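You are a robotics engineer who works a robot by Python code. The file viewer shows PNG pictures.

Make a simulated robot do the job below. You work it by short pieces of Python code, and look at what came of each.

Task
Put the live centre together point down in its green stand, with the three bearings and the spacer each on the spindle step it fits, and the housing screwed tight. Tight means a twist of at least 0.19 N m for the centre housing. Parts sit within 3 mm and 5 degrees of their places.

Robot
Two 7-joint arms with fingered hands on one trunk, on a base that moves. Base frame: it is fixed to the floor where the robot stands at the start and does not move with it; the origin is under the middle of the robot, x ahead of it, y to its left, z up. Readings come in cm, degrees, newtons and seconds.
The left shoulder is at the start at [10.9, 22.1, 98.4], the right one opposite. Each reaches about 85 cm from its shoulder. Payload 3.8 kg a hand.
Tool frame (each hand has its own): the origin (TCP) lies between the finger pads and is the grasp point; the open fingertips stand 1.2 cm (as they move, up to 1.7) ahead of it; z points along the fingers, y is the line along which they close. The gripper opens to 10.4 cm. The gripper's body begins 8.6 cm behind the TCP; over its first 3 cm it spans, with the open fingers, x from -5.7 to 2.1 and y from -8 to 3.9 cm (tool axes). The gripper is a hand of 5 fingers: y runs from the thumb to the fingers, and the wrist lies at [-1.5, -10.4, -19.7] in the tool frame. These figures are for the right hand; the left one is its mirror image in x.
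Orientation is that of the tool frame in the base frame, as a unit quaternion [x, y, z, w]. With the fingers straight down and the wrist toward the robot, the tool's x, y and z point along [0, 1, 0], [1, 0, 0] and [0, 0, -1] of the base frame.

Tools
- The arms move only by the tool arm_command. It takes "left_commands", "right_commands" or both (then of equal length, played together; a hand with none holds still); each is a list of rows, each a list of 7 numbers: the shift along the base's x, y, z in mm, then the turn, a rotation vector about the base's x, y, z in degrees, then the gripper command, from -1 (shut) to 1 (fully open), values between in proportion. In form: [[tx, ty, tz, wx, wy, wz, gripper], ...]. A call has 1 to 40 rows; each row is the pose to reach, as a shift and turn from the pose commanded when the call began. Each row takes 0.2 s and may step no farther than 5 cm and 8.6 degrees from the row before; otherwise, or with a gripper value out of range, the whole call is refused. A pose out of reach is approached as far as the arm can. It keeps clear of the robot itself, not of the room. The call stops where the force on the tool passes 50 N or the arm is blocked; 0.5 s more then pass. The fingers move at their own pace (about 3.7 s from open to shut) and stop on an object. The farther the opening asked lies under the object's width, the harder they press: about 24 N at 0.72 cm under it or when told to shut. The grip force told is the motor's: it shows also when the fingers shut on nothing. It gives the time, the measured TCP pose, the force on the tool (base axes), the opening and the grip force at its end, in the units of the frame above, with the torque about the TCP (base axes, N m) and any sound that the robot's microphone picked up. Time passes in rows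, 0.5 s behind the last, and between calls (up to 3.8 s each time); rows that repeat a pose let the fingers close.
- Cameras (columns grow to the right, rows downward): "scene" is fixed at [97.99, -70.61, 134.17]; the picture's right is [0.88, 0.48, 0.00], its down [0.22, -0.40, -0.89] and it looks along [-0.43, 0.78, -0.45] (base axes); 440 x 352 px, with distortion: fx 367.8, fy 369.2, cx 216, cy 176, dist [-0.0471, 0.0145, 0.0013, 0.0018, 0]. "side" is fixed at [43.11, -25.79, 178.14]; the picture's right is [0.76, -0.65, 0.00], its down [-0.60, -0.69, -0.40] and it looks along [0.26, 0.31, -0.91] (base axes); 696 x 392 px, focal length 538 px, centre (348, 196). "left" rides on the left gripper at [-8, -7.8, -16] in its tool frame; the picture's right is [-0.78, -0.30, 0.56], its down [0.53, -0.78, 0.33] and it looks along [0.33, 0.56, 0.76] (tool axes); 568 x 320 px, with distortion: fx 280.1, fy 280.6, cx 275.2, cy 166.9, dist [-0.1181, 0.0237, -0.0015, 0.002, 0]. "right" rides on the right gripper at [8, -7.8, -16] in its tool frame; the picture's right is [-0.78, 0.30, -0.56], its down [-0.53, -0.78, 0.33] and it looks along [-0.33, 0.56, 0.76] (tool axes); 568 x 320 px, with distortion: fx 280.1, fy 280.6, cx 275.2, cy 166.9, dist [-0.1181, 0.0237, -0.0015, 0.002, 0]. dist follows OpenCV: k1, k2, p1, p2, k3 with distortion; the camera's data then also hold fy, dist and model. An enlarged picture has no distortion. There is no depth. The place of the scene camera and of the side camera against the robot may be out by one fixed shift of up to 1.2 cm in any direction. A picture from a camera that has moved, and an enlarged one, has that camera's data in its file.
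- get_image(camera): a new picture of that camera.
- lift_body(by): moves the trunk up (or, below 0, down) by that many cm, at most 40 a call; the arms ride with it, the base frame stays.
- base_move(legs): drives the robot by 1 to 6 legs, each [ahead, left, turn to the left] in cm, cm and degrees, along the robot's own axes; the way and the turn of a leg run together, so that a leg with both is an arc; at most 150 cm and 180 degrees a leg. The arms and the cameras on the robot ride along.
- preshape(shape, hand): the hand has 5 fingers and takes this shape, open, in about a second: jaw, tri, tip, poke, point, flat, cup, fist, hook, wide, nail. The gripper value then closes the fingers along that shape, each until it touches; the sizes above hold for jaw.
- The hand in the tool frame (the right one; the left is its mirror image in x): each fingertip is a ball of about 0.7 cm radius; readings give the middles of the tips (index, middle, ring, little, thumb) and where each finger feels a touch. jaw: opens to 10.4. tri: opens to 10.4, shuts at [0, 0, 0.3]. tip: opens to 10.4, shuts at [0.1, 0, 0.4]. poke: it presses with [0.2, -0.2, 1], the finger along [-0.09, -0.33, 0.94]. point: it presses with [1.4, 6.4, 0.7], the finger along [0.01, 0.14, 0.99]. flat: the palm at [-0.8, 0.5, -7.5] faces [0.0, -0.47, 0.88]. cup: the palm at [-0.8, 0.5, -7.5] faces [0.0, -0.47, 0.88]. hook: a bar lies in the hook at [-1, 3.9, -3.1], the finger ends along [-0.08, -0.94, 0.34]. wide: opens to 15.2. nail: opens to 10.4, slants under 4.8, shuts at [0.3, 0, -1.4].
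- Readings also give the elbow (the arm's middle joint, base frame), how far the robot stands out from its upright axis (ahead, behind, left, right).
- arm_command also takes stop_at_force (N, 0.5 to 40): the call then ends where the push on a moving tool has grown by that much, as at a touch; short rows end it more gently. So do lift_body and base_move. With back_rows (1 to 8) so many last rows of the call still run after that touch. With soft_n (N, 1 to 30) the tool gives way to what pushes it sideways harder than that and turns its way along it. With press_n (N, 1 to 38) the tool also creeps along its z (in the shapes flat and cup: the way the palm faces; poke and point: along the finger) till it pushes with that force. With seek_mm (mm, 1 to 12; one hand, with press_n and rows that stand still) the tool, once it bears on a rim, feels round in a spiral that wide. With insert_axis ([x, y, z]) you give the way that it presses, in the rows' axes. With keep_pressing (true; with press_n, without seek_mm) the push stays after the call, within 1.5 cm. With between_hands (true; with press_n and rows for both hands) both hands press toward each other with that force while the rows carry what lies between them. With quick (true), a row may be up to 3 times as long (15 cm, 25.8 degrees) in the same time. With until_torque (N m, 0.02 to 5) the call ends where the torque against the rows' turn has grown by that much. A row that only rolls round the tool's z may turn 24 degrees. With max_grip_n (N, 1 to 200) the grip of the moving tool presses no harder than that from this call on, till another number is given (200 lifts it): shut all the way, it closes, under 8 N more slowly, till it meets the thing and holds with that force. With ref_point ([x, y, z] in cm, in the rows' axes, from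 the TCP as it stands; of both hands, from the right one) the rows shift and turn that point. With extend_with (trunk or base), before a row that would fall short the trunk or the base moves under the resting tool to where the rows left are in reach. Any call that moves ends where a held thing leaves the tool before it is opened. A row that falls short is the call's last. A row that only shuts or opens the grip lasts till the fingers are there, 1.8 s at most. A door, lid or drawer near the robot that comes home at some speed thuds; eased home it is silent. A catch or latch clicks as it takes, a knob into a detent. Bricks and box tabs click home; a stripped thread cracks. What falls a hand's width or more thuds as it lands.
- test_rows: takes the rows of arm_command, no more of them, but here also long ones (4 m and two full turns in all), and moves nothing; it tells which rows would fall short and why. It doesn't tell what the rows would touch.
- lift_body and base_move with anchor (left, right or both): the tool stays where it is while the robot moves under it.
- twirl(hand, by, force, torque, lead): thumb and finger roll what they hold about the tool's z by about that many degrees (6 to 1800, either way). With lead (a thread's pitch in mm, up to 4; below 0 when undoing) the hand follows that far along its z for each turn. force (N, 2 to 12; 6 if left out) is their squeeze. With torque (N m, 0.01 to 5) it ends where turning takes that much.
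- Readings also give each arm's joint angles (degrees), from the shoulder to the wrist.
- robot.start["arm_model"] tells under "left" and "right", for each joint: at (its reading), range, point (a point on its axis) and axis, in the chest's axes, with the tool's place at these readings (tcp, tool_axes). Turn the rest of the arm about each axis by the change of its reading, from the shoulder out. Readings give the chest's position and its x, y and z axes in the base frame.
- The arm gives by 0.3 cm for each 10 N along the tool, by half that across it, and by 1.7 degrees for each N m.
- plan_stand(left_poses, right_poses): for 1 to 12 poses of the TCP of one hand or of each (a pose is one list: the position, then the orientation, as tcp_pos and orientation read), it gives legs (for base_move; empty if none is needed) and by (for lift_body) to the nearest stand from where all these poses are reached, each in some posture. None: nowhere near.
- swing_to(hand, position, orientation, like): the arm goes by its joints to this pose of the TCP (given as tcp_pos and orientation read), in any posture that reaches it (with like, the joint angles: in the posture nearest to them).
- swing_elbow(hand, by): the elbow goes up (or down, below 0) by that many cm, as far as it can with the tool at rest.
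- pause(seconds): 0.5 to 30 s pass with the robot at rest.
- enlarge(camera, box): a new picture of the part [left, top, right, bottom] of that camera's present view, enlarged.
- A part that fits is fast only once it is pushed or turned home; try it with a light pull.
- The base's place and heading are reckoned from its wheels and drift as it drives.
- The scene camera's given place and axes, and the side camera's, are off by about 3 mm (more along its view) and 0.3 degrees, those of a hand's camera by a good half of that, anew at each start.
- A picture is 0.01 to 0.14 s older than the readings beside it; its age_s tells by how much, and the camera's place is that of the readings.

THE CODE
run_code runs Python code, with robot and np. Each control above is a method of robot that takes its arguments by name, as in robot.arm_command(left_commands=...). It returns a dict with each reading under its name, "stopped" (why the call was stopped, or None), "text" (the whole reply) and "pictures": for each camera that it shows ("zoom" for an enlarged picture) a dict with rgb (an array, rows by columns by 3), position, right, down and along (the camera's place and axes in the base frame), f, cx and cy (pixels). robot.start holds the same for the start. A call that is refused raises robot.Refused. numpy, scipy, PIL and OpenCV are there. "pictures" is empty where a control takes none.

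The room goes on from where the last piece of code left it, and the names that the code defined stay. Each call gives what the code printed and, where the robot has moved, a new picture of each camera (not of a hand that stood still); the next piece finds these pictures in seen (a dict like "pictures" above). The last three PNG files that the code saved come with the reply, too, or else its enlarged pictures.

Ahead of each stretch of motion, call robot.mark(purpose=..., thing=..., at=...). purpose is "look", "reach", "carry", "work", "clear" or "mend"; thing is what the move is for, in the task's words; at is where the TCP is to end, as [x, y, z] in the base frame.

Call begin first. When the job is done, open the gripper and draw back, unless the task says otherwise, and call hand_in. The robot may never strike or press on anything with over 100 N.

Request:
begin()

```text
The code runs in /workdir/runs/start0.
clock: 0.0
left_tcp_pos: [50.52, 14.72, 120.47]
left_orientation: [0.707, 0.707, 0.0, 0.0]
left_wrist_force: [0.6, -0.1, 0.1]
left_ft_torque: [0.01, 0.0, -0.02]
left_finger_gap: 10.37
left_gripper_force: 0.1
left_shape: jaw
left_fingertips: [[-0.61, 5.78, 0.29], [1.19, 5.84, 0.38], [2.81, 6.04, -0.02], [4.2, 5.74, -1.98], [0.03, -5.9, 0.2]]
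left_joint angles: [149.4, 33.0, -65.8, 79.8, 87.0, -115.2, 46.5]
left_elbow: [30.36, 35.85, 115.85]
right_tcp_pos: [44.47, -22.23, 119.08]
right_orientation: [0.707, 0.707, 0.0, 0.0]
right_wrist_force: [0.3, 0.1, -0.8]
right_ft_torque: [0.01, 0.01, 0.01]
right_finger_gap: 10.36
right_gripper_force: 0.0
right_shape: jaw
right_fingertips: [[0.6, 5.86, 0.31], [-1.08, 5.91, 0.36], [-2.76, 5.88, -0.02], [-4.29, 5.7, -1.87], [0.11, -5.92, 0.18]]
right_joint angles: [156.4, 50.5, -71.2, 93.7, -81.9, 115.2, -134.0]
right_elbow: [24.46, -43.06, 114.04]
trunk travel left (down, up): [-8.6, 37.0]
robot x, y, heading: [0.1, 0.32, -0.1]
stands out: [58.2, 31.6, 43.6, 50.3]
chest position: [7.13, -0.03, 99.73]
chest axes: [[0.9371, 0.0, -0.3491], [0.0, 1.0, 0.0], [0.3491, 0.0, 0.9371]]
at 0 s; pictures: scene, right, left, side
```

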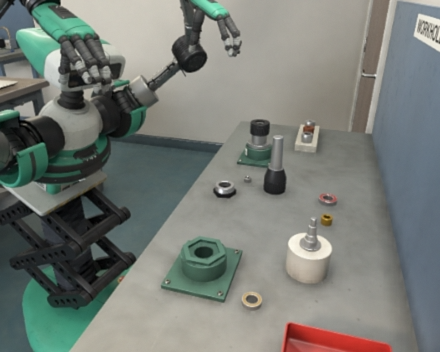

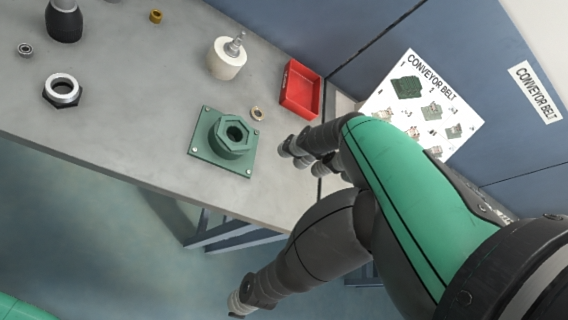

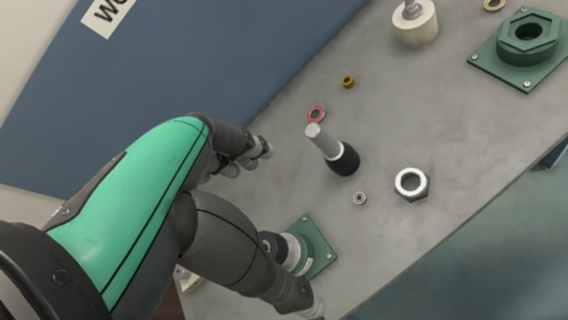

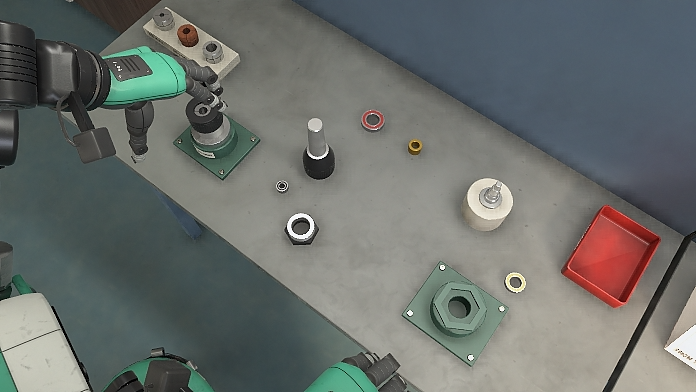

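```python
from PIL import Image
import cv2
print(robot.start.keys())
print(robot.start['arm_model'])
for k,v in robot.start['pictures'].items():
    print(k,{a:(b if a!='rgb' else b.shape) for a,b in v.items()})
Z={}
def zoom(cam,box,name=None):
    r=robot.enlarge(camera=cam,box=box)
    p=r['pictures']['zoom']
    if name:
        Z[name]=p
        Image.fromarray(p['rgb']).save(name+'.png')
    return p
p=zoom('side',[390,160,550,370],'s1')
print({a:(b if a!='rgb' else b.shape) for a,b in p.items()})
zoom('side',[260,100,440,260],'s2')
zoom('scene',[200,110,350,230],'c1');
```

```text
dict_keys(['stopped', 'text', 'clock', 'left_tcp_pos', 'left_orientation', 'left_wrist_force', 'left_ft_torque', 'left_finger_gap', 'left_gripper_force', 'left_shape', 'left_fingertips', 'left_joint angles', 'left_elbow', 'right_tcp_pos', 'right_orientation', 'right_wrist_force', 'right_ft_torque', 'right_finger_gap', 'right_gripper_force', 'right_shape', 'right_fingertips', 'right_joint angles', 'right_elbow', 'trunk travel left (down, up)', 'robot x, y, heading', 'stands out', 'chest position', 'chest axes', 'pictures', 'arm_model'])
{'left': {'at': [149.39, 32.98, -65.8, 79.75, 86.97, -115.17, 46.45], 'range': [[-66.0, 170.0], [-23.0, 147.0], [-147.0, 147.0], [2.0, 144.0], [-164.0, 164.0], [-115.0, 115.0], [-172.0, 172.0]], 'point': [[3.96, 15.21, 0.02], [3.96, 22.11, 0.02], [7.7, 26.88, 6.34], [16.13, 35.74, 22.98], [17.19, 30.85, 32.67], [16.68, 16.21, 49.49], [21.32, 16.21, 46.53]], 'axis': [[0.0, -1.0, 0.0], [-0.8608, 0.0, 0.509], [-0.4269, -0.5444, -0.7221], [0.8987, -0.3439, -0.2722], [0.0226, 0.6561, -0.7543], [-0.3899, -0.689, -0.611], [-0.8428, -0.0003, 0.5382]], 'slides': [False, False, False, False, False, False, False], 'tcp': [33.36, 14.72, 34.65], 'tool_axes': [[-0.0003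, 1.0, 0.0001], [0.9371, 0.0002, 0.3492], [0.3492, 0.0002, -0.9371]]}, 'right': {'at': [156.45, 50.51, -71.22, 93.72, -81.88, 115.16, -134.02], 'range': [[-66.0, 170.0], [-23.0, 147.0], [-147.0, 147.0], [2.0, 144.0], [-164.0, 164.0], [-115.0, 115.0], [-172.0, 172.0]], 'point': [[3.96, -15.21, 0.02], [3.96, -22.11, 0.02], [6.18, -28.87, 5.12], [11.36, -42.86, 19.4], [11.9, -38.2, 29.24], [11.46, -23.68, 46.17], [16.1, -23.68, 43.21]], 'axis': [[0.0, -1.0, 0.0], [0.9168, 0.0, -0.3993], [0.2539, -0.7718, 0.583], [-0.9672, -0.2047, 0.1503], [-0.0198, 0.6509, 0.7589], [-0.3872, 0.6948, -0.606], [0.8427, 0.0, -0.5384]], 'slides': [False, False, False, False, False, False, False], 'tcp': [28.14, -22.18, 31.33], 'tool_axes': [[-0.0001, 1.0, 0.0], [0.9371, 0.0001, 0.349], [0.349, 0.0, -0.9371]]}}
scene {'position': array([ 97.99, -70.61, 134.17]), 'right': array([0.8782, 0.4782, 0.    ]), 'down': array([ 0.2158, -0.3963, -0.8924]), 'along': array([-0.4267,  0.7837, -0.4513]), 'f': 367.8, 'cx': 216.0, 'cy': 176.0, 'fy': 369.2, 'dist': array([-0.0471,  0.0145,  0.0013,  0.0018,  0.    ]), 'model': 'radial', 'age_s': 0.038, 'rgb': (352, 440, 3)}
right {'position': array([ 36.7 , -14.22, 135.17]), 'right': array([ 0.2964, -0.7755,  0.5573]), 'down': array([-0.7773, -0.535 , -0.331 ]), 'along': array([ 0.5548, -0.3351, -0.7615]), 'f': 280.1, 'cx': 275.2, 'cy': 166.9, 'fy': 280.6, 'dist': array([-0.1181,  0.0237, -0.0015,  0.002 ,  0.    ]), 'model': 'radial', 'age_s': 0.023, 'rgb': (320, 568, 3)}
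left {'position': array([ 42.9 ,   6.65, 136.48]), 'right': array([-0.2944, -0.7759, -0.5578]), 'down': array([-0.7772,  0.5341, -0.3327]), 'along': array([ 0.5561,  0.3356, -0.7604]), 'f': 280.1, 'cx': 275.2, 'cy': 166.9, 'fy': 280.6, 'dist': array([-0.1181,  0.0237, -0.0015,  0.002 ,  0.    ]), 'model': 'radial', 'age_s': 0.042, 'rgb': (320, 568, 3)}
side {'position': array([ 43.11, -25.79, 178.14]), 'right': array([ 0.7563, -0.6542,  0.    ]), 'down': array([-0.5985, -0.6919, -0.4039]), 'along': array([ 0.2643,  0.3055, -0.9148]), 'f': 538.5, 'cx': 348.0, 'cy': 196.0, 'age_s': 0.047, 'rgb': (392, 696, 3)}
{'position': array([ 43.11, -25.79, 178.14]), 'right': array([ 0.7563, -0.6542,  0.    ]), 'down': array([-0.5985, -0.6919, -0.4039]), 'along': array([ 0.2643,  0.3055, -0.9148]), 'f': 1005.2, 'cx': 120.3, 'cy': 67.2, 'age_s': 0.047, 'rgb': (392, 696, 3)}
at 0 s; pictures: s1.png, s2.png, c1.png
```

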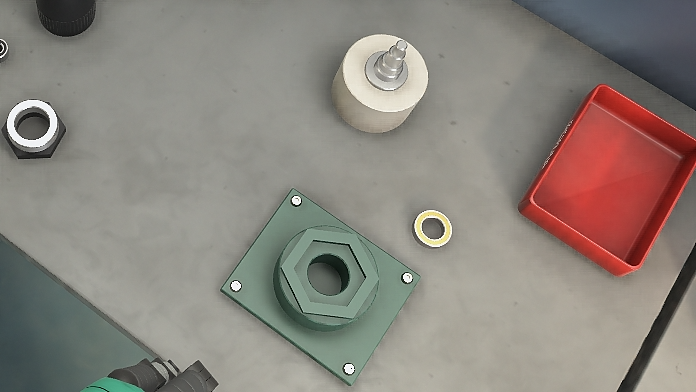

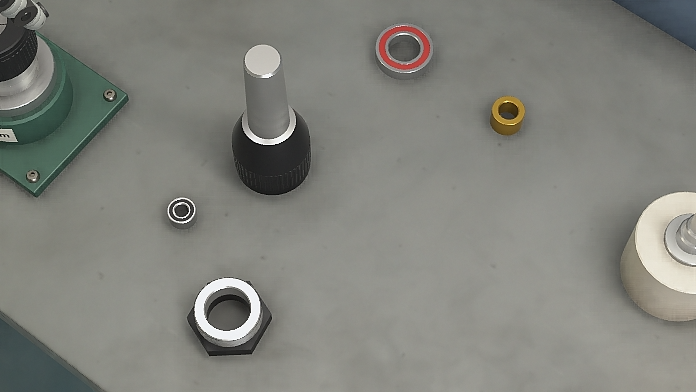

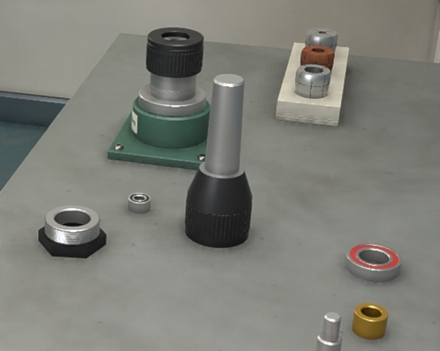

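```python
zoom('scene',[272,212,350,287],'c_sp')
zoom('scene',[160,228,270,315],'c_st')
zoom('scene',[205,165,265,205],'c_cap');
```

```text
at 0 s; pictures: c_sp.png, c_st.png, c_cap.png
```

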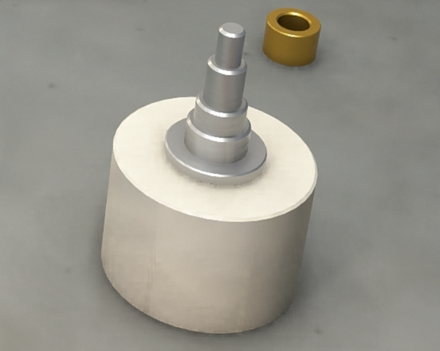

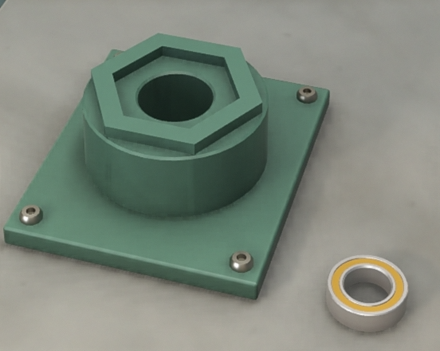

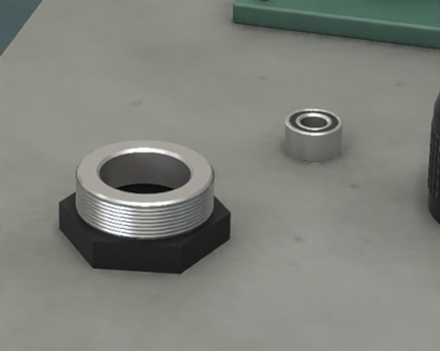

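```python
zoom('side',[430,170,546,236],'s_sp')
zoom('side',[400,270,530,345],'s_st')
zoom('side',[240,175,356,250],'s_cap');
```

```text
at 0 s; pictures: s_sp.png, s_st.png, s_cap.png
```

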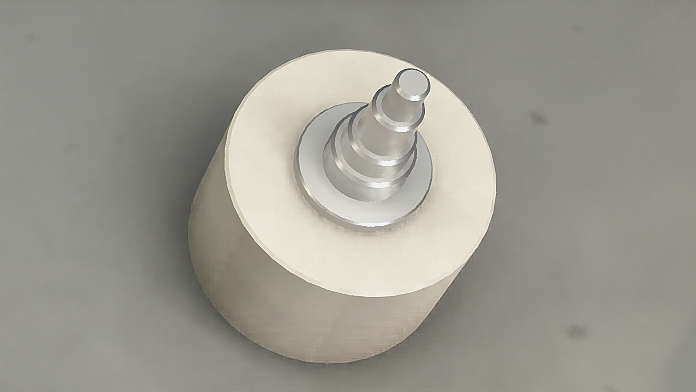

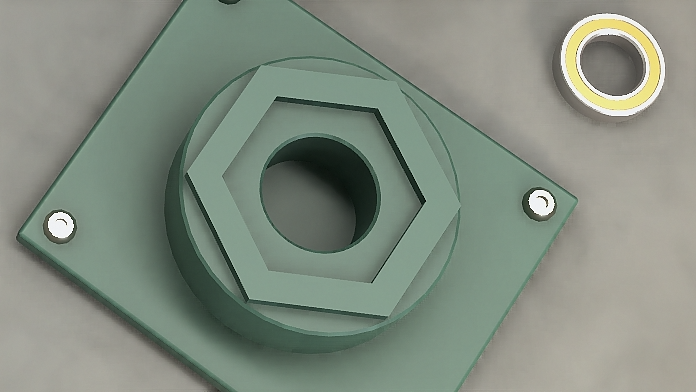

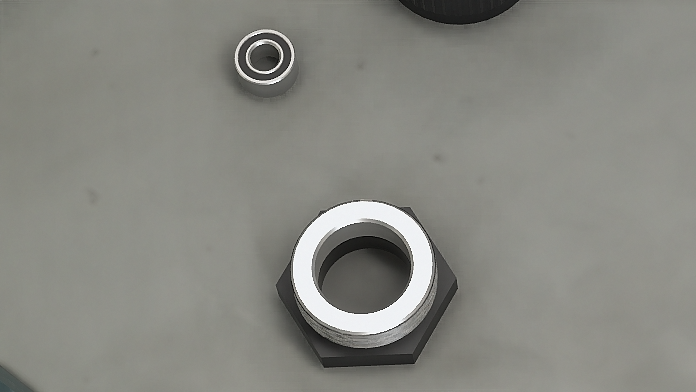

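```python
def ray(p,u,v):
    if 'dist' in p and p.get('dist') is not None:
        K=np.array([[p['f'],0,p['cx']],[0,p.get('fy',p['f']),p['cy']],[0,0,1]])
        x,y=cv2.undistortPoints(np.array([[[u,v]]],float),K,np.array(p['dist'],float))[0,0]
    else:
        x=(u-p['cx'])/p['f'];y=(v-p['cy'])/p.get('fy',p['f'])
    d=x*np.array(p['right'])+y*np.array(p['down'])+np.array(p['along'])
    return np.array(p['position'],float),d/np.linalg.norm(d)
def proj(p,X):
    X=np.atleast_2d(np.array(X,float))-np.array(p['position'])
    z=X@np.array(p['along']);x=X@np.array(p['right'])/z;y=X@np.array(p['down'])/z
    if 'dist' in p and p.get('dist') is not None:
        k1,k2,p1,p2,k3=p['dist'];r2=x*x+y*y;s=1+k1*r2+k2*r2*r2+k3*r2**3
        x,y=x*s+2*p1*x*y+p2*(r2+2*x*x),y*s+p1*(r2+2*y*y)+2*p2*x*y
    return np.stack([p['cx']+p['f']*x,p['cy']+p.get('fy',p['f'])*y],1)
def tri(obs):
    A=np.zeros((3,3));b=np.zeros(3)
    for p,u,v in obs:
        o,d=ray(p,u,v);M=np.eye(3)-np.outer(d,d);A+=M;b+=M@o
    X=np.linalg.solve(A,b)
    res=[np.linalg.norm(np.cross(X-ray(p,u,v)[0],ray(p,u,v)[1])) for p,u,v in obs]
    return X,np.round(res,2)
def onz(p,u,v,z):
    o,d=ray(p,u,v);return o+d*(z-o[2])/d[2]
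S=robot.start['pictures']
rough={
'cap':[('side',301,226),('scene',225,185),('left',411,181),('right',62,87)],
'small':[('side',282,185),('scene',248,178),('left',359,197),('right',24,48)],
'red':[('side',372,119),('scene',328,198),('left',316,113)],
'spacer':[('side',415,145),('scene',327,217),('left',348,80),('right',156,13)],
'yellow':[('side',515,282),('scene',252,298),('left',494,2),('right',257,113)],
'sp':[('side',499,184),('scene',313,219),('right',243,34)],
'hous':[('side',315,124),('scene',278,137),('left',312,130)],
'stand':[('side',459,307),('scene',204,252),('left',529,30),('right',235,133)],
}
RX={}
for k,o in rough.items():
    X,r=tri([(S[c],u,v) for c,u,v in o]);RX[k]=X;print(k,X.round(2),r)
```

```text
cap [59.35  5.42 88.48] [0.48 0.08 0.39 0.17]
small [62.02 14.54 87.22] [0.5  0.23 0.43 0.26]
red [84.32 14.1  87.17] [0.45 0.16 0.47]
spacer [86.4   4.28 87.84] [0.5  0.25 0.25 0.43]
yellow [ 81.15 -26.29  87.15] [0.58 0.28 0.48 0.38]
sp [ 86.82 -13.45  97.61] [0.19 0.16 0.33]
hous [ 70.07  13.64 101.15] [0.34 0.16 0.49]
stand [ 69.81 -23.18  90.63] [0.66 0.28 0.37 0.51]
at 0 s; pictures: none, as the robot has not moved
```

```python
def zoom_at(cam,X,half_cm,name=None,pics=None,save=False):
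    p=(pics or S)[cam]
    H,W=p['rgb'].shape[:2]
    uv=proj(p,X)[0]
    dist=np.dot(np.array(X)-p['position'],p['along'])
    h=half_cm*p['f']/dist
    box=[max(0,uv[0]-h),max(0,uv[1]-h),min(W,uv[0]+h),min(H,uv[1]+h)]
    box=[int(round(b)) for b in box]
    r=robot.enlarge(camera=cam,box=box)
    q=r['pictures']['zoom']
    if name:
        Z[name]=q
        if save: Image.fromarray(q['rgb']).save(name+'.png')
    return q
ctr={'cap':([59.35,5.42,87.5],4),'small':([62.02,14.54,86.8],2),'red':([84.32,14.1,86.8],2.5),'spacer':([86.4,4.28,87],2),'yellow':([81.15,-26.29,86.8],2.5),'sp':([86.82,-13.45,94.5],4.5),'holder':([86.82,-13.45,91.5],7.5),'hous':([70.07,13.64,93.5],9),'stand':([69.81,-23.18,89],7)}
for k,(X,h) in ctr.items():
    for c in S:
        uv=proj(S[c],X)[0];H,W=S[c]['rgb'].shape[:2]
        if 0<uv[0]<W and 0<uv[1]<H:
            try:
                q=zoom_at(c,X,h,k+'_'+c);print(k,c,q['f'],round(q['f']/S[c]['f'],1))
            except Exception as e: print(k,c,e)
def sheet(names,fn,cols=2,src=None):
    ims=[(src or Z)[n]['rgb'] if isinstance(n,str) else n for n in names]
    H=max(i.shape[0] for i in ims);W=max(i.shape[1] for i in ims)
    rows=(len(ims)+cols-1)//cols
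    out=np.zeros((rows*H,cols*W,3),np.uint8)
    for i,im in enumerate(ims):
        out[(i//cols)*H:(i//cols)*H+im.shape[0],(i%cols)*W:(i%cols)*W+im.shape[1]]=im
    Image.fromarray(out).save(fn)
for k in ['sp','hous','cap']:
    sheet([n for n in Z if n.startswith(k+'_')],k+'_sheet.png')
```

```text
cap scene 4306.9 11.7
cap right 1460.6 5.2
cap left 1753.9 6.3
cap side 4691.0 8.7
small scene 5591.1 15.2
small right 2668.7 9.5
small left 3704.1 13.2
small side 8616.1 16.0
red scene 5591.1 15.2
red left 3704.1 13.2
red side 8443.8 15.7
spacer scene 5591.1 15.2
spacer right 3704.1 13.2
spacer left 3704.1 13.2
spacer side 8616.1 16.0
yellow scene 4405.7 12.0
yellow right 3704.1 13.2
yellow left 3575.4 12.8
yellow side 7279.1 13.5
sp scene 2623.8 7.1
sp right 1917.2 6.8
sp left 2558.1 9.1
sp side 3982.9 7.4
holder scene 1603.3 4.4
holder right 1199.5 4.3
holder left 1349.9 4.8
holder side 2483.5 4.6
hous scene 1900.6 5.2
hous right 999.6 3.6
hous left 868.7 3.1
hous side 2090.0 3.9
stand scene 1735.4 4.7
stand right 1259.9 4.5
stand left 854.3 3.0
stand side 2513.0 4.7
at 0 s; pictures: sp_sheet.png, hous_sheet.png, cap_sheet.png
```

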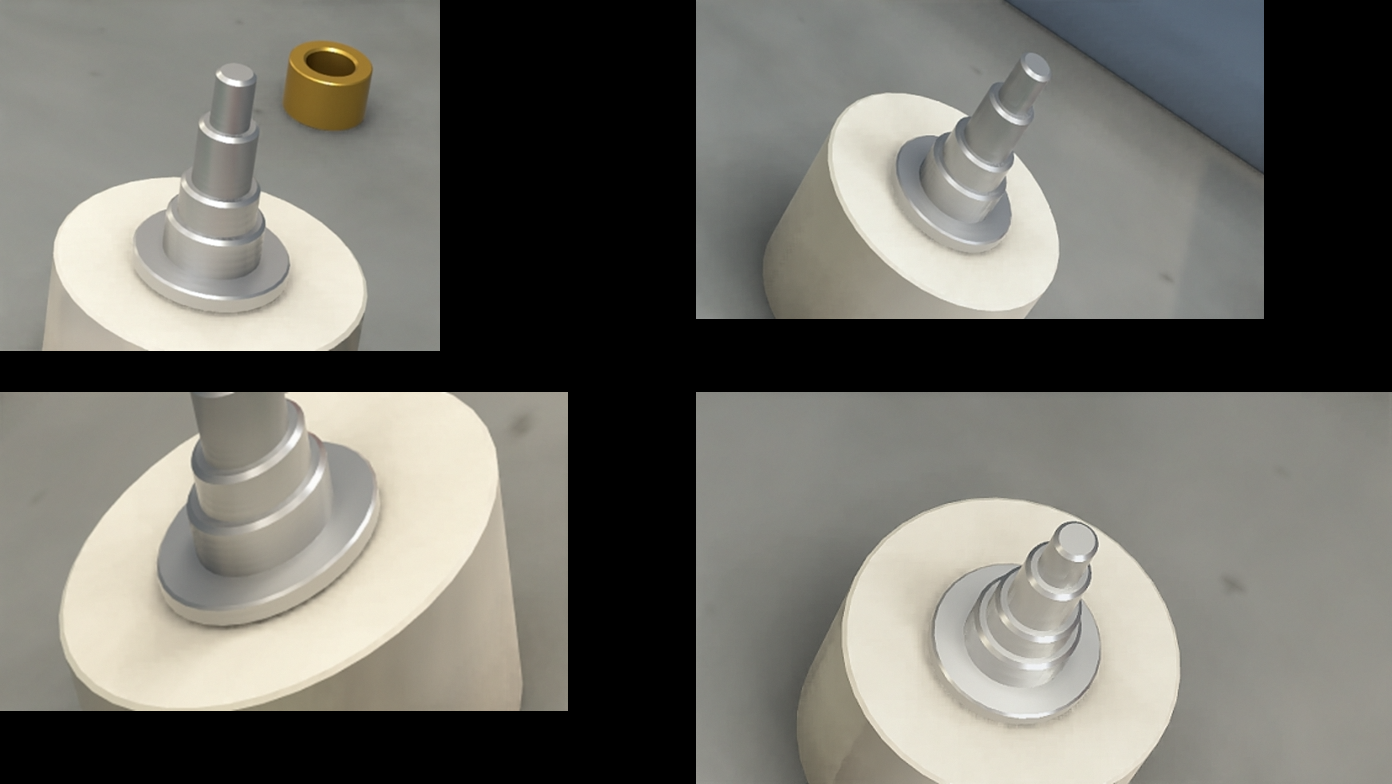

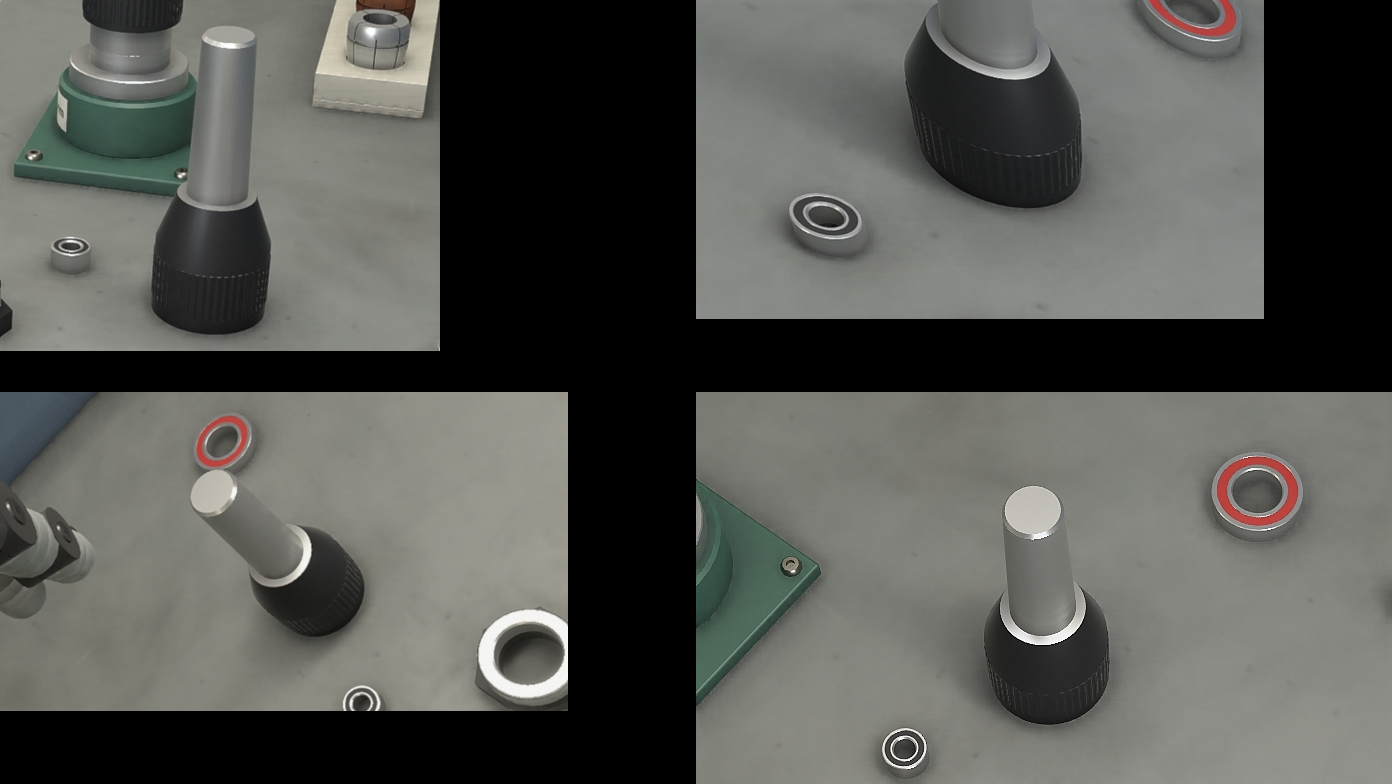

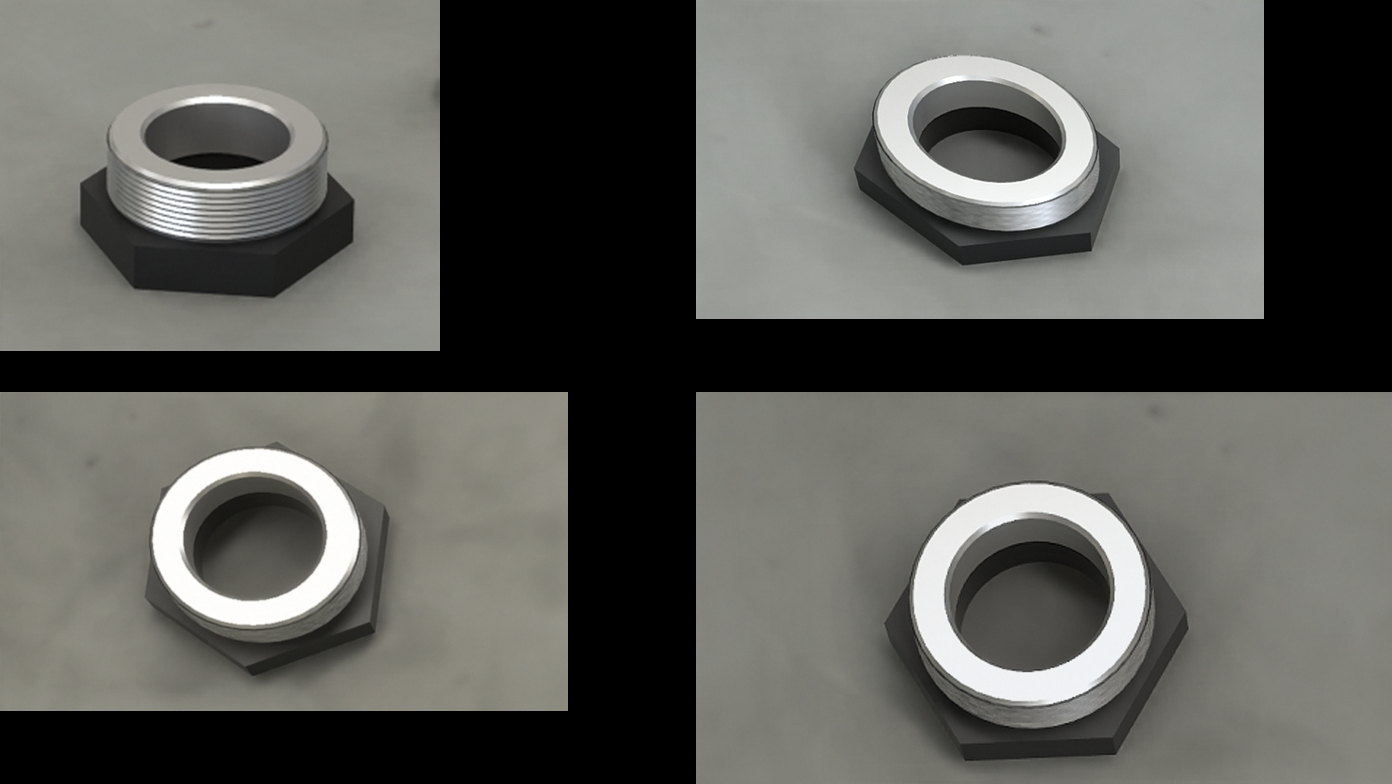

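```python
sheet([n for n in Z if n.startswith('stand_')],'a.png')
sheet([n for n in Z if n.startswith('yellow_') or n.startswith('red_')],'b.png',cols=3)
sheet([n for n in Z if n.startswith('small_') or n.startswith('spacer_')],'c.png',cols=3)
print([n for n in Z if n.startswith('yellow_') or n.startswith('red_')],[n for n in Z if n.startswith('small_') or n.startswith('spacer_')])
```

```text
['red_scene', 'red_left', 'red_side', 'yellow_scene', 'yellow_right', 'yellow_left', 'yellow_side'] ['small_scene', 'small_right', 'small_left', 'small_side', 'spacer_scene', 'spacer_right', 'spacer_left', 'spacer_side']
at 0 s; pictures: a.png
```

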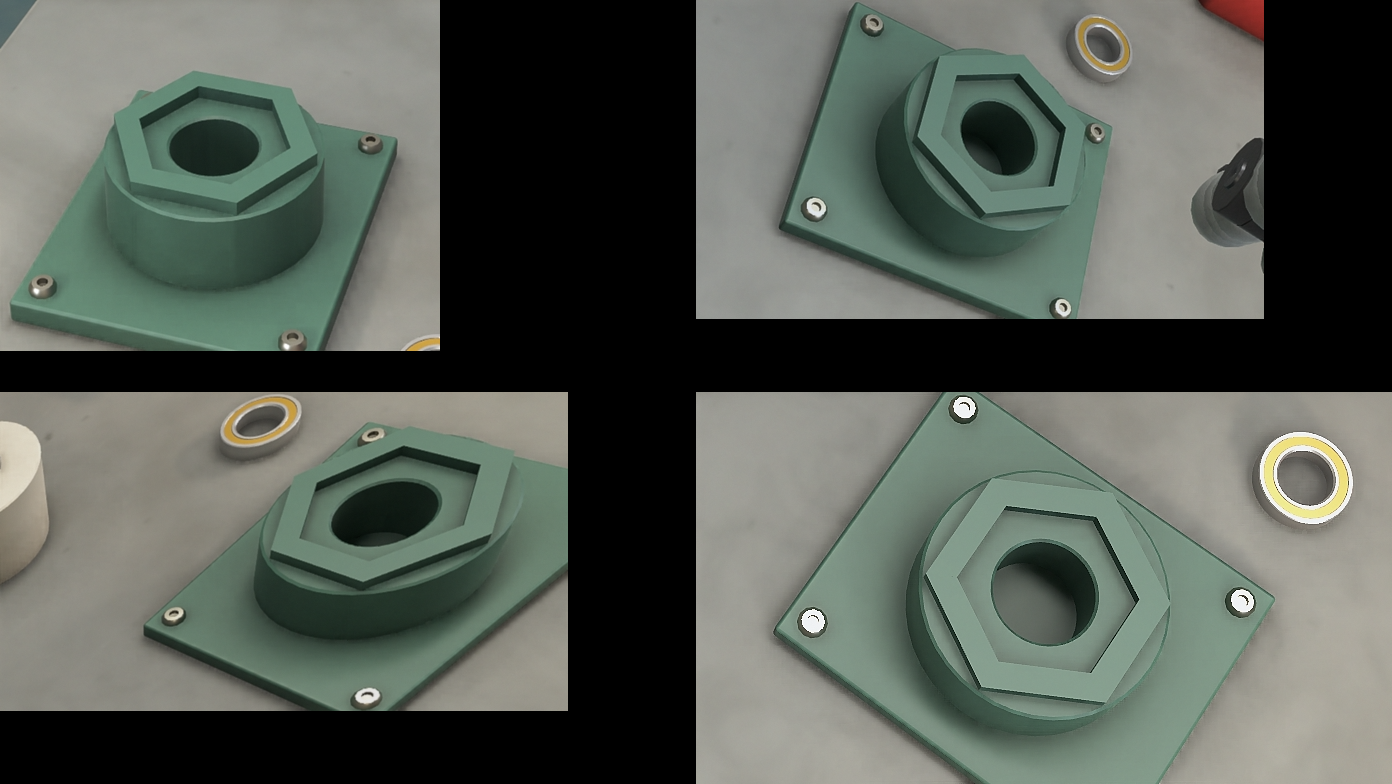

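View /workdir/runs/start0/b.png

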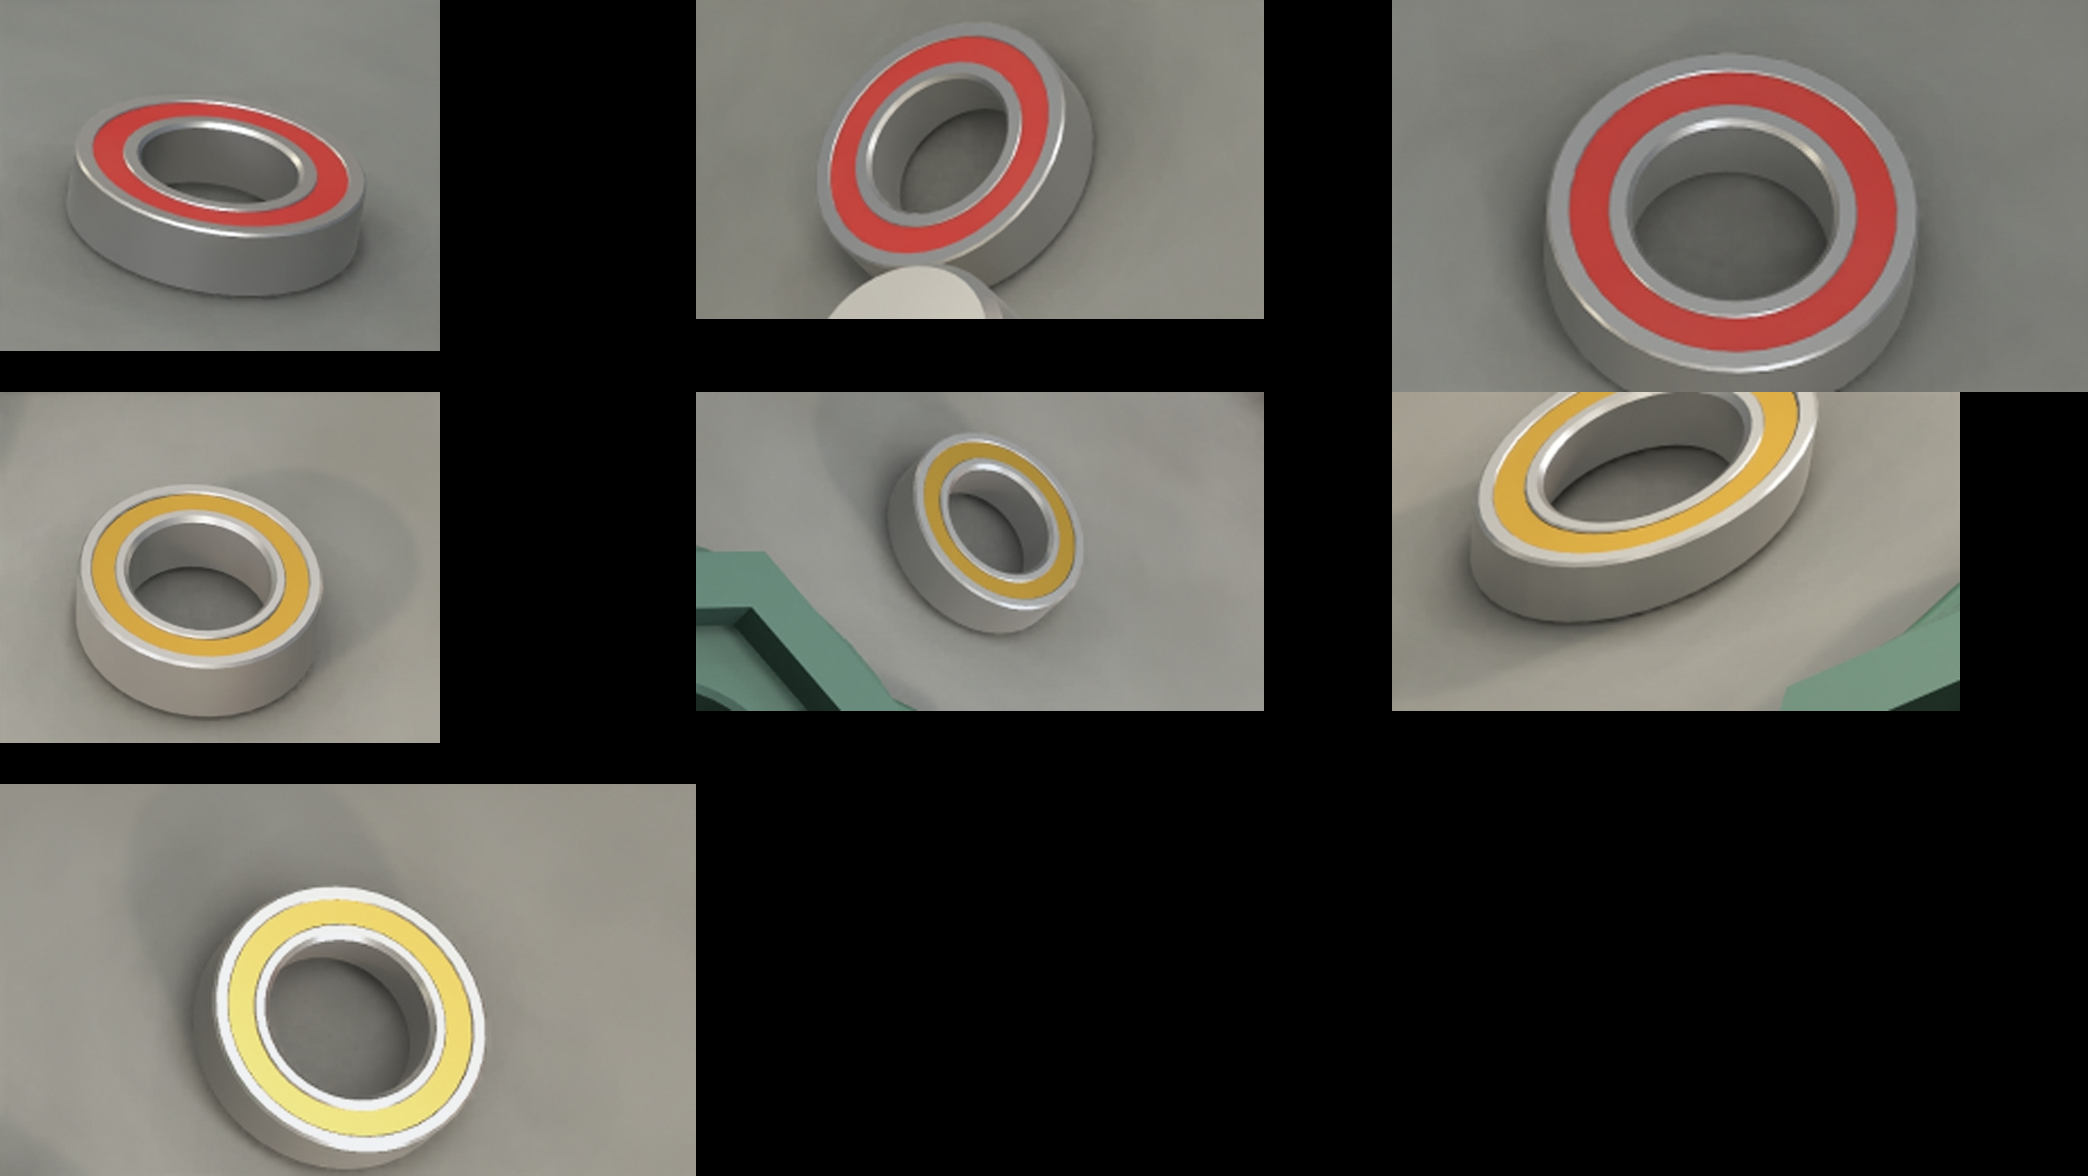

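View /workdir/runs/start0/c.png

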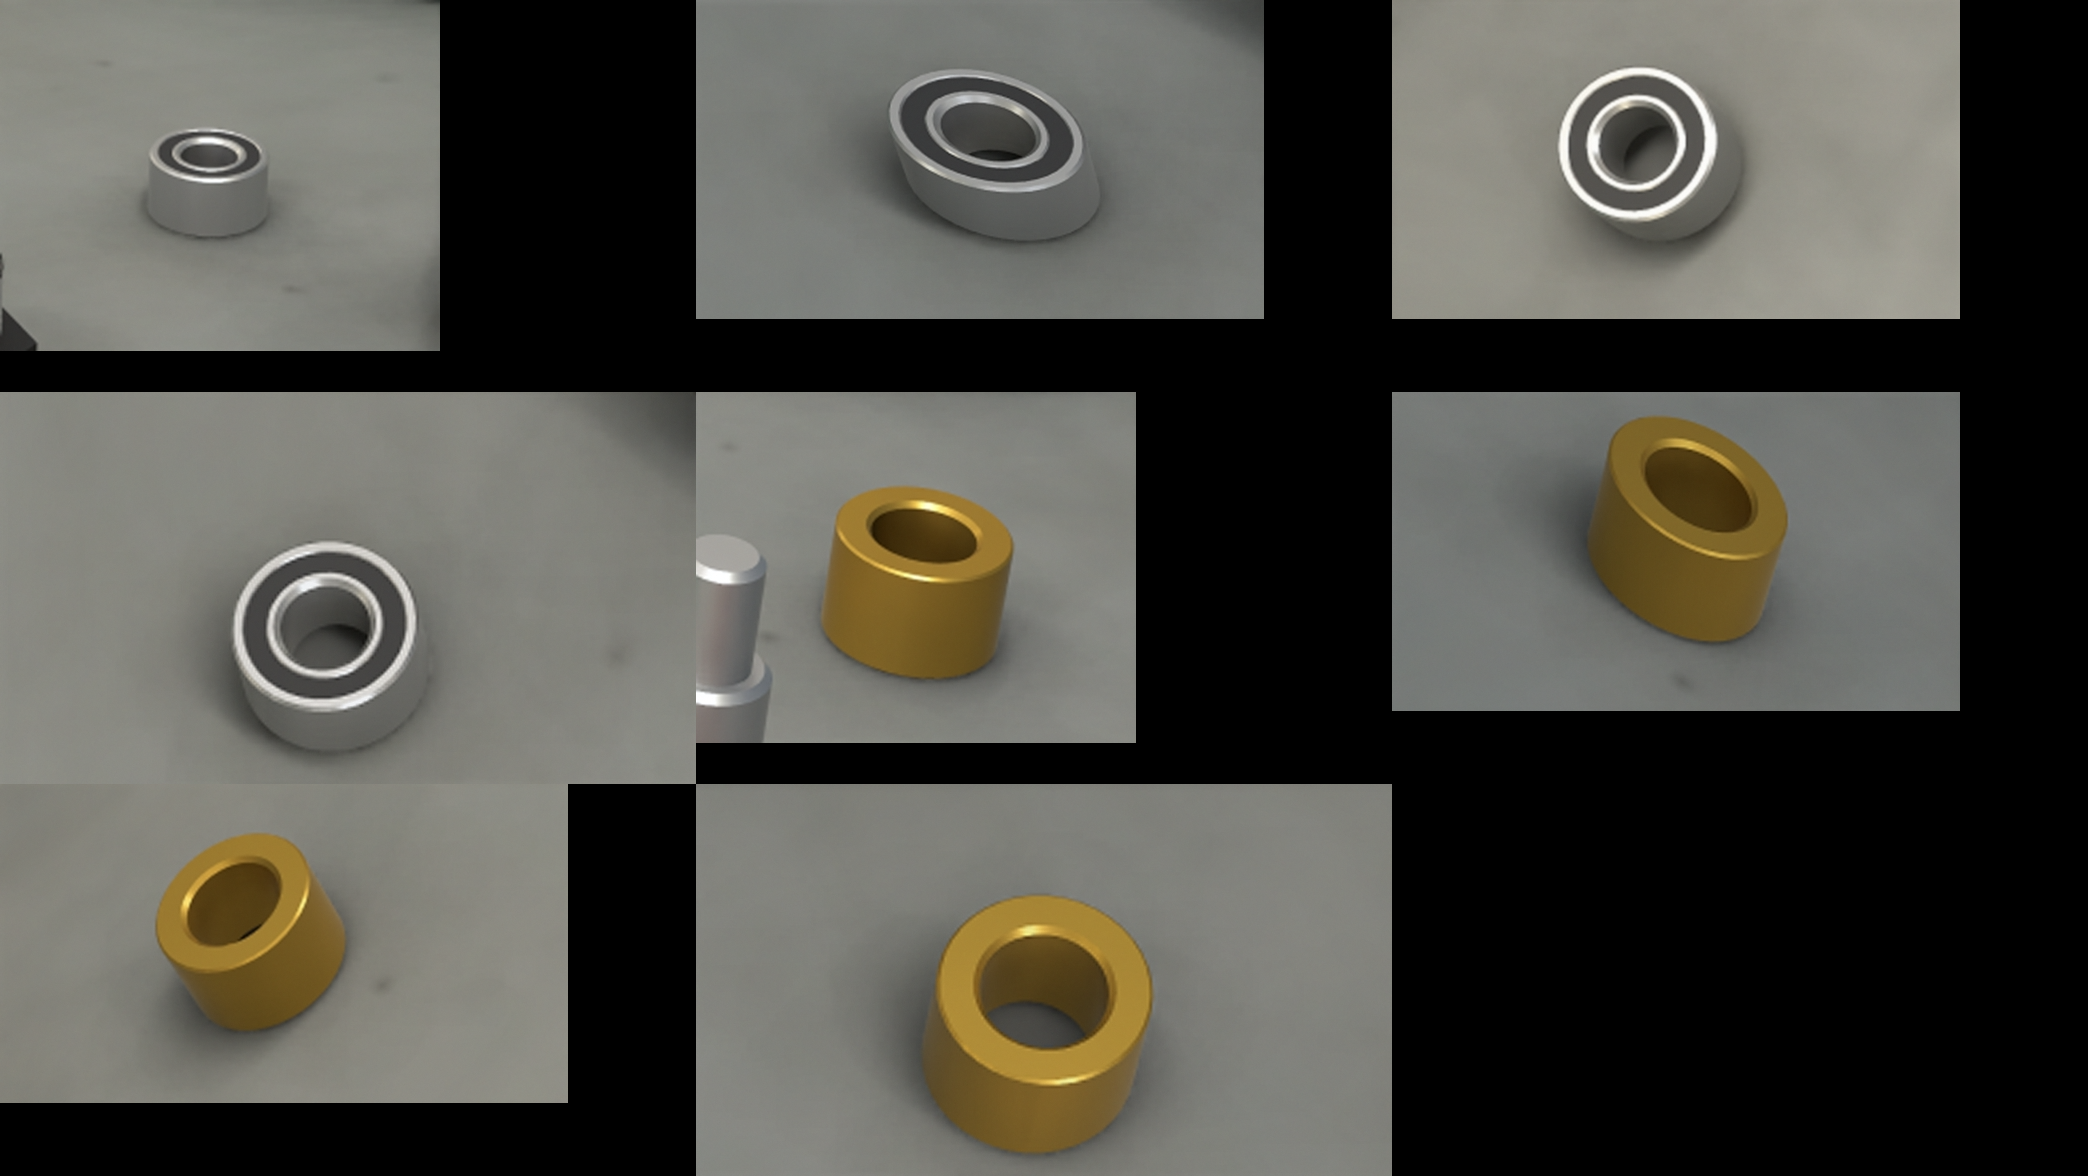

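```python
from scipy.optimize import least_squares
from scipy.spatial.transform import Rotation as Rot
OBS=[] # (point, camkey, pic, u, v)
def add(pt,zn,u,v,ck=None): OBS.append((pt,ck or zn.split('_')[-1],Z[zn],u,v))
add('red','red_scene',220.5,164);add('red','red_left',244,145);add('red','red_side',341,212)
add('yellow','yellow_scene',201,182.5);add('yellow','yellow_right',303.5,128.5);add('yellow','yellow_side',351,234);add('yellow','stand_left',261,29.5)
add('small','small_scene',209,155);add('small','small_right',290.5,129.5);add('small','small_left',245,143.5);add('small','small_side',325,233.5)
add('spacer','spacer_scene',228.5,141);add('spacer','spacer_right',306,94);add('spacer','spacer_left',232,117);add('spacer','spacer_side',349,204)
add('hous','hous_scene',229,36);add('hous','hous_left',211.5,99);add('hous','hous_side',337,118)
add('sp','sp_scene',235,72);add('sp','sp_right',340,66);add('sp','sp_side',380,148)
add('cap','cap_scene',218,133);add('cap','cap_right',290,129);add('cap','cap_left',256.5,145);add('cap','cap_side',333.5,199)
hexc={'scene':[(195,70),(292,88),(318,156),(237,203),(126,182),(114,113)],'side':[(296,86),(417,99),(474,210),(409,310),(285,294),(230,182)],'right':[(244,55),(328,55),(387,130),(372,206),(289,213),(221,136)],'left':[(408,35),(514,57),(490,143),(362,191),(271,160),(297,83)]}
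for c,l in hexc.items():
    P=np.array([onz(Z['stand_'+c],u,v,90.6) for u,v in l]);m=P.mean(0)
    a=np.degrees(np.arctan2(P[:,1]-m[1],P[:,0]-m[0]));print(c,m.round(2),a.round(1),np.linalg.norm(P-m,axis=1).round(2))
    for (u,v),ai in zip(l,a): add('hex%d'%(int(round((ai-12)/60))%6),'stand_'+c,u,v)
CAMS=['scene','side','left','right']
def corr(p,ck,C):
    q=dict(p);R0=np.stack([p['right'],p['down'],p['along']],1)
    d=C[ck];R1=R0@Rot.from_rotvec(np.radians(d[3:6])).as_matrix()
    q['position']=np.array(p['position'])+R0@d[:3]+(C['shift'] if ck in('scene','side') else 0)
    q['right'],q['down'],q['along']=R1.T
    return q
def bundle(OBS,known={},sig=0.03):
    pts=sorted({o[0] for o in OBS})
    X0=[known[k][0] if k in known else tri([(o[2],o[3],o[4]) for o in OBS if o[0]==k])[0] for k in pts]
    def unpack(x):
        C={c:x[6*i:6*i+6] for i,c in enumerate(CAMS)};C['shift']=x[24:27]
        return C,{k:x[27+3*i:30+3*i] for i,k in enumerate(pts)}
    def f(x):
        C,P=unpack(x);r=[]
        for k,ck,p,u,v in OBS:
            q=corr(p,ck,C);e=proj(q,P[k])[0]-[u,v]
            r+=list(e*np.dot(P[k]-q['position'],q['along'])/q['f']/sig)
        for c in CAMS:
            s=1 if c in('scene','side') else 0.55
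            r+=list(C[c][:3]/(np.array([.2,.2,.35])*s))+list(C[c][3:]/(0.2*s))
        r+=list(C['shift']/0.6)
        for k in known: r+=list((P[k]-known[k][0])/known[k][1])
        return np.array(r)
    s=least_squares(f,np.concatenate([np.zeros(27)]+X0),loss='soft_l1',f_scale=2)
    C,P=unpack(s.x);cov=np.linalg.inv(s.jac.T@s.jac);sd=unpack(np.sqrt(np.diag(cov)))[1]
    return C,P,sd,s.fun[:2*len(OBS)].reshape(-1,2)*sig
C,P,sd,res=bundle(OBS)
for k in C: print(k,C[k].round(2))
for k in P: print(k,P[k].round(2),sd[k].round(2))
print(np.abs(res).max(),res.std())
print(np.mean([P['hex%d'%i] for i in range(6)],0))
```

```text
scene [ 69.33 -22.88  90.6 ] [ 130.8   72.1    9.7  -47.9 -109.3 -169.3] [4.35 4.35 4.36 4.3  4.42 4.3 ]
side [ 69.43 -23.35  90.6 ] [  72.1   12.   -47.6 -108.3 -168.1  132.7] [4.24 4.31 4.25 4.26 4.26 4.25]
right [ 70.64 -23.16  90.6 ] [  70.8   11.4  -49.7 -108.6 -168.1  131.7] [4.33 4.36 4.17 4.3  4.26 4.28]
left [ 70.45 -23.3   90.6 ] [ -47.4 -106.3 -168.8  131.9   73.4   10.4] [4.29 4.34 4.31 4.35 4.33 4.27]
scene [ 0.09 -0.05  0.05 -0.02 -0.25 -0.1 ]
side [ 0.01  0.02 -0.02  0.06  0.08 -0.04]
left [ 0.06 -0.01  0.05  0.06  0.06 -0.03]
right [-0.01 -0.02 -0.14 -0.06 -0.1   0.11]
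shift [0.54 0.49 0.28]
cap [59.51  5.64 88.94] [0.16 0.12 0.28]
hex0 [ 74.19 -22.11  91.34] [0.19 0.13 0.24]
hex1 [ 71.3  -18.88  91.37] [0.19 0.13 0.24]
hex2 [ 67.17 -19.75  91.36] [0.17 0.13 0.24]
hex3 [ 65.85 -23.76  91.36] [0.17 0.14 0.24]
hex4 [ 68.67 -26.95  91.33] [0.18 0.14 0.24]
hex5 [ 72.84 -26.04  91.3 ] [0.19 0.14 0.24]
hous [ 70.4   13.76 101.47] [0.19 0.13 0.23]
red [84.6  14.28 87.52] [0.25 0.15 0.28]
small [62.14 14.6  87.54] [0.17 0.14 0.29]
sp [ 87.25 -13.12  98.07] [0.24 0.12 0.22]
spacer [86.69  4.45 88.12] [0.25 0.12 0.27]
yellow [ 81.44 -26.19  87.24] [0.22 0.15 0.26]
0.15255341227335678 0.03694084395256839
[ 70.00279378 -22.91465421  91.34312419]
at 0 s; pictures: none, as the robot has not moved
```

```python
from scipy.ndimage import map_coordinates, gaussian_filter
def cc(name): 
    return corr(Z[name],name.split('_')[-1],C)
def circ(c,r,n=90,a0=0,a1=360):
    a=np.radians(np.linspace(a0,a1,n,endpoint=(a1-a0)<360))
    return np.stack([c[0]+r*np.cos(a),c[1]+r*np.sin(a),np.full(n,c[2])],1)
def draw(p,curves,scale=2,col=(0,255,255)):
    im=cv2.resize(p['rgb'],None,fx=scale,fy=scale,interpolation=cv2.INTER_CUBIC).copy()
    for cv in curves:
        uv=(proj(p,cv)+0.5)*scale-0.5
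        for u,v in uv:
            if abs(u)<1e4 and abs(v)<1e4: cv2.circle(im,(int(round(u*8)),int(round(v*8))),6,col,-1,cv2.LINE_AA,3)
    return im
# measure: point on the front/back line of a body of revolution with known radius -> z ; or known z -> radius
def rz(p,u,v,c,r=None,z=None):
    o,d=ray(p,u,v)
    if z is not None:
        X=o+d*(z-o[2])/d[2];return np.hypot(*(X[:2]-c[:2]))
    a=d[:2]@d[:2];b=2*d[:2]@(o[:2]-c[:2]);k=(o[:2]-c[:2])@(o[:2]-c[:2])-r*r
    t=(-b-np.sqrt(max(0,b*b-4*a*k)))/2/a;return (o+d*t)[2]
def sil(p,u,v,c):
    o,d=ray(p,u,v);t=(c[:2]-o[:2])@d[:2]/(d[:2]@d[:2]);X=o+d*t
    return round(np.hypot(*(X[:2]-c[:2])),3),round(X[2],2)
print('red OD',[sil(cc('red_side'),u,v,P['red']) for u,v in[(153,230),(526,230)]],'ID',[rz(cc('red_side'),u,v,P['red'],z=P['red'][2]-.07) for u,v in[(240,215),(443,215)]])
print('yel OD',[sil(cc('yellow_scene'),u,v,P['yellow']) for u,v in[(77,200),(322,200)]],'ID',[rz(cc('yellow_scene'),u,v,P['yellow'],z=P['yellow'][2]-.07) for u,v in[(129,183),(273,188)]])
print('small OD',[sil(cc('small_scene'),u,v,P['small']) for u,v in[(148,185),(269,185)]],'ID',[rz(cc('small_side'),u,v,P['small'],z=P['small'][2]-.07) for u,v in[(279,236),(371,234)]])
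print('spacer OD',[sil(cc('spacer_scene'),u,v,P['spacer']) for u,v in[(132,175),(311,200)]],'ID',[rz(cc('spacer_side'),u,v,P['spacer'],z=P['spacer'][2]-.07) for u,v in[(284,205),(414,210)]])
print('bottoms',rz(cc('red_scene'),230,295,P['red'],r=2.0),rz(cc('yellow_scene'),205,325,P['yellow'],r=1.8),rz(cc('small_scene'),210,237,P['small'],r=1.1),rz(cc('spacer_scene'),230,287,P['spacer'],r=1.15))
print('cap thread',[sil(cc('cap_scene'),u,v,P['cap']) for u,v in[(106,160),(329,160)]],'ID',[rz(cc('cap_side'),u,v,P['cap'],z=P['cap'][2]-.1) for u,v in[(254,204),(414,200)]])
print('hous',[sil(cc('hous_scene'),u,v,P['hous']) for u,v in[(202,40),(256,42),(187,190),(249,195),(178,192),(258,196),(154,245),(271,250),(151,295),(267,305)]])
print('sp',[sil(cc('sp_scene'),u,v,P['sp']) for u,v in[(215,76),(256,80),(199,125),(259,131),(181,182),(260,192),(167,212),(265,225),(134,243),(290,264)]])
print('hous bottom',rz(cc('hous_scene'),210,334,P['hous'],r=2.9))
```

```text
red OD [(np.float64(2.344), np.float64(86.9)), (np.float64(2.338), np.float64(87.58))] ID [np.float64(1.2618350068103383), np.float64(1.2909765474595898)]
yel OD [(np.float64(1.73), np.float64(86.73)), (np.float64(1.746), np.float64(87.19))] ID [np.float64(1.0005331512332107), np.float64(1.0521691475716581)]
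small OD [(np.float64(1.095), np.float64(86.87)), (np.float64(1.13), np.float64(86.98))] ID [np.float64(0.5472197535555029), np.float64(0.523422952833694)]
spacer OD [(np.float64(1.305), np.float64(87.22)), (np.float64(1.302), np.float64(87.35))] ID [np.float64(0.7733329630682273), np.float64(0.7817217727610234)]
bottoms 86.18945382801087 86.36379344771115 86.41640306152368 86.24906298810218
cap thread [(np.float64(2.472), np.float64(88.26)), (np.float64(2.537), np.float64(88.33))] ID [np.float64(1.5996089181872526), np.float64(1.6584985501724214)]
hous [(np.float64(1.31), np.float64(101.14)), (np.float64(1.288), np.float64(101.22)), (np.float64(1.503), np.float64(93.02)), (np.float64(1.608), np.float64(93.0)), (np.float64(1.948), np.float64(92.88)), (np.float64(2.058), np.float64(92.99)), (np.float64(2.981), np.float64(89.79)), (np.float64(2.958), np.float64(90.04)), (np.float64(2.966), np.float64(86.85)), (np.float64(3.025), np.float64(86.84))]
sp [(np.float64(0.47), np.float64(97.84)), (np.float64(0.524), np.float64(97.92)), (np.float64(0.694), np.float64(96.32)), (np.float64(0.776), np.float64(96.44)), (np.float64(0.946), np.float64(94.5)), (np.float64(1.021), np.float64(94.62)), (np.float64(1.194), np.float64(93.51)), (np.float64(1.265), np.float64(93.65)), (np.float64(1.922), np.float64(92.38)), (np.float64(2.021), np.float64(92.61))]
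hous bottom 86.39315017128138
at 0 s; pictures: none, as the robot has not moved
```

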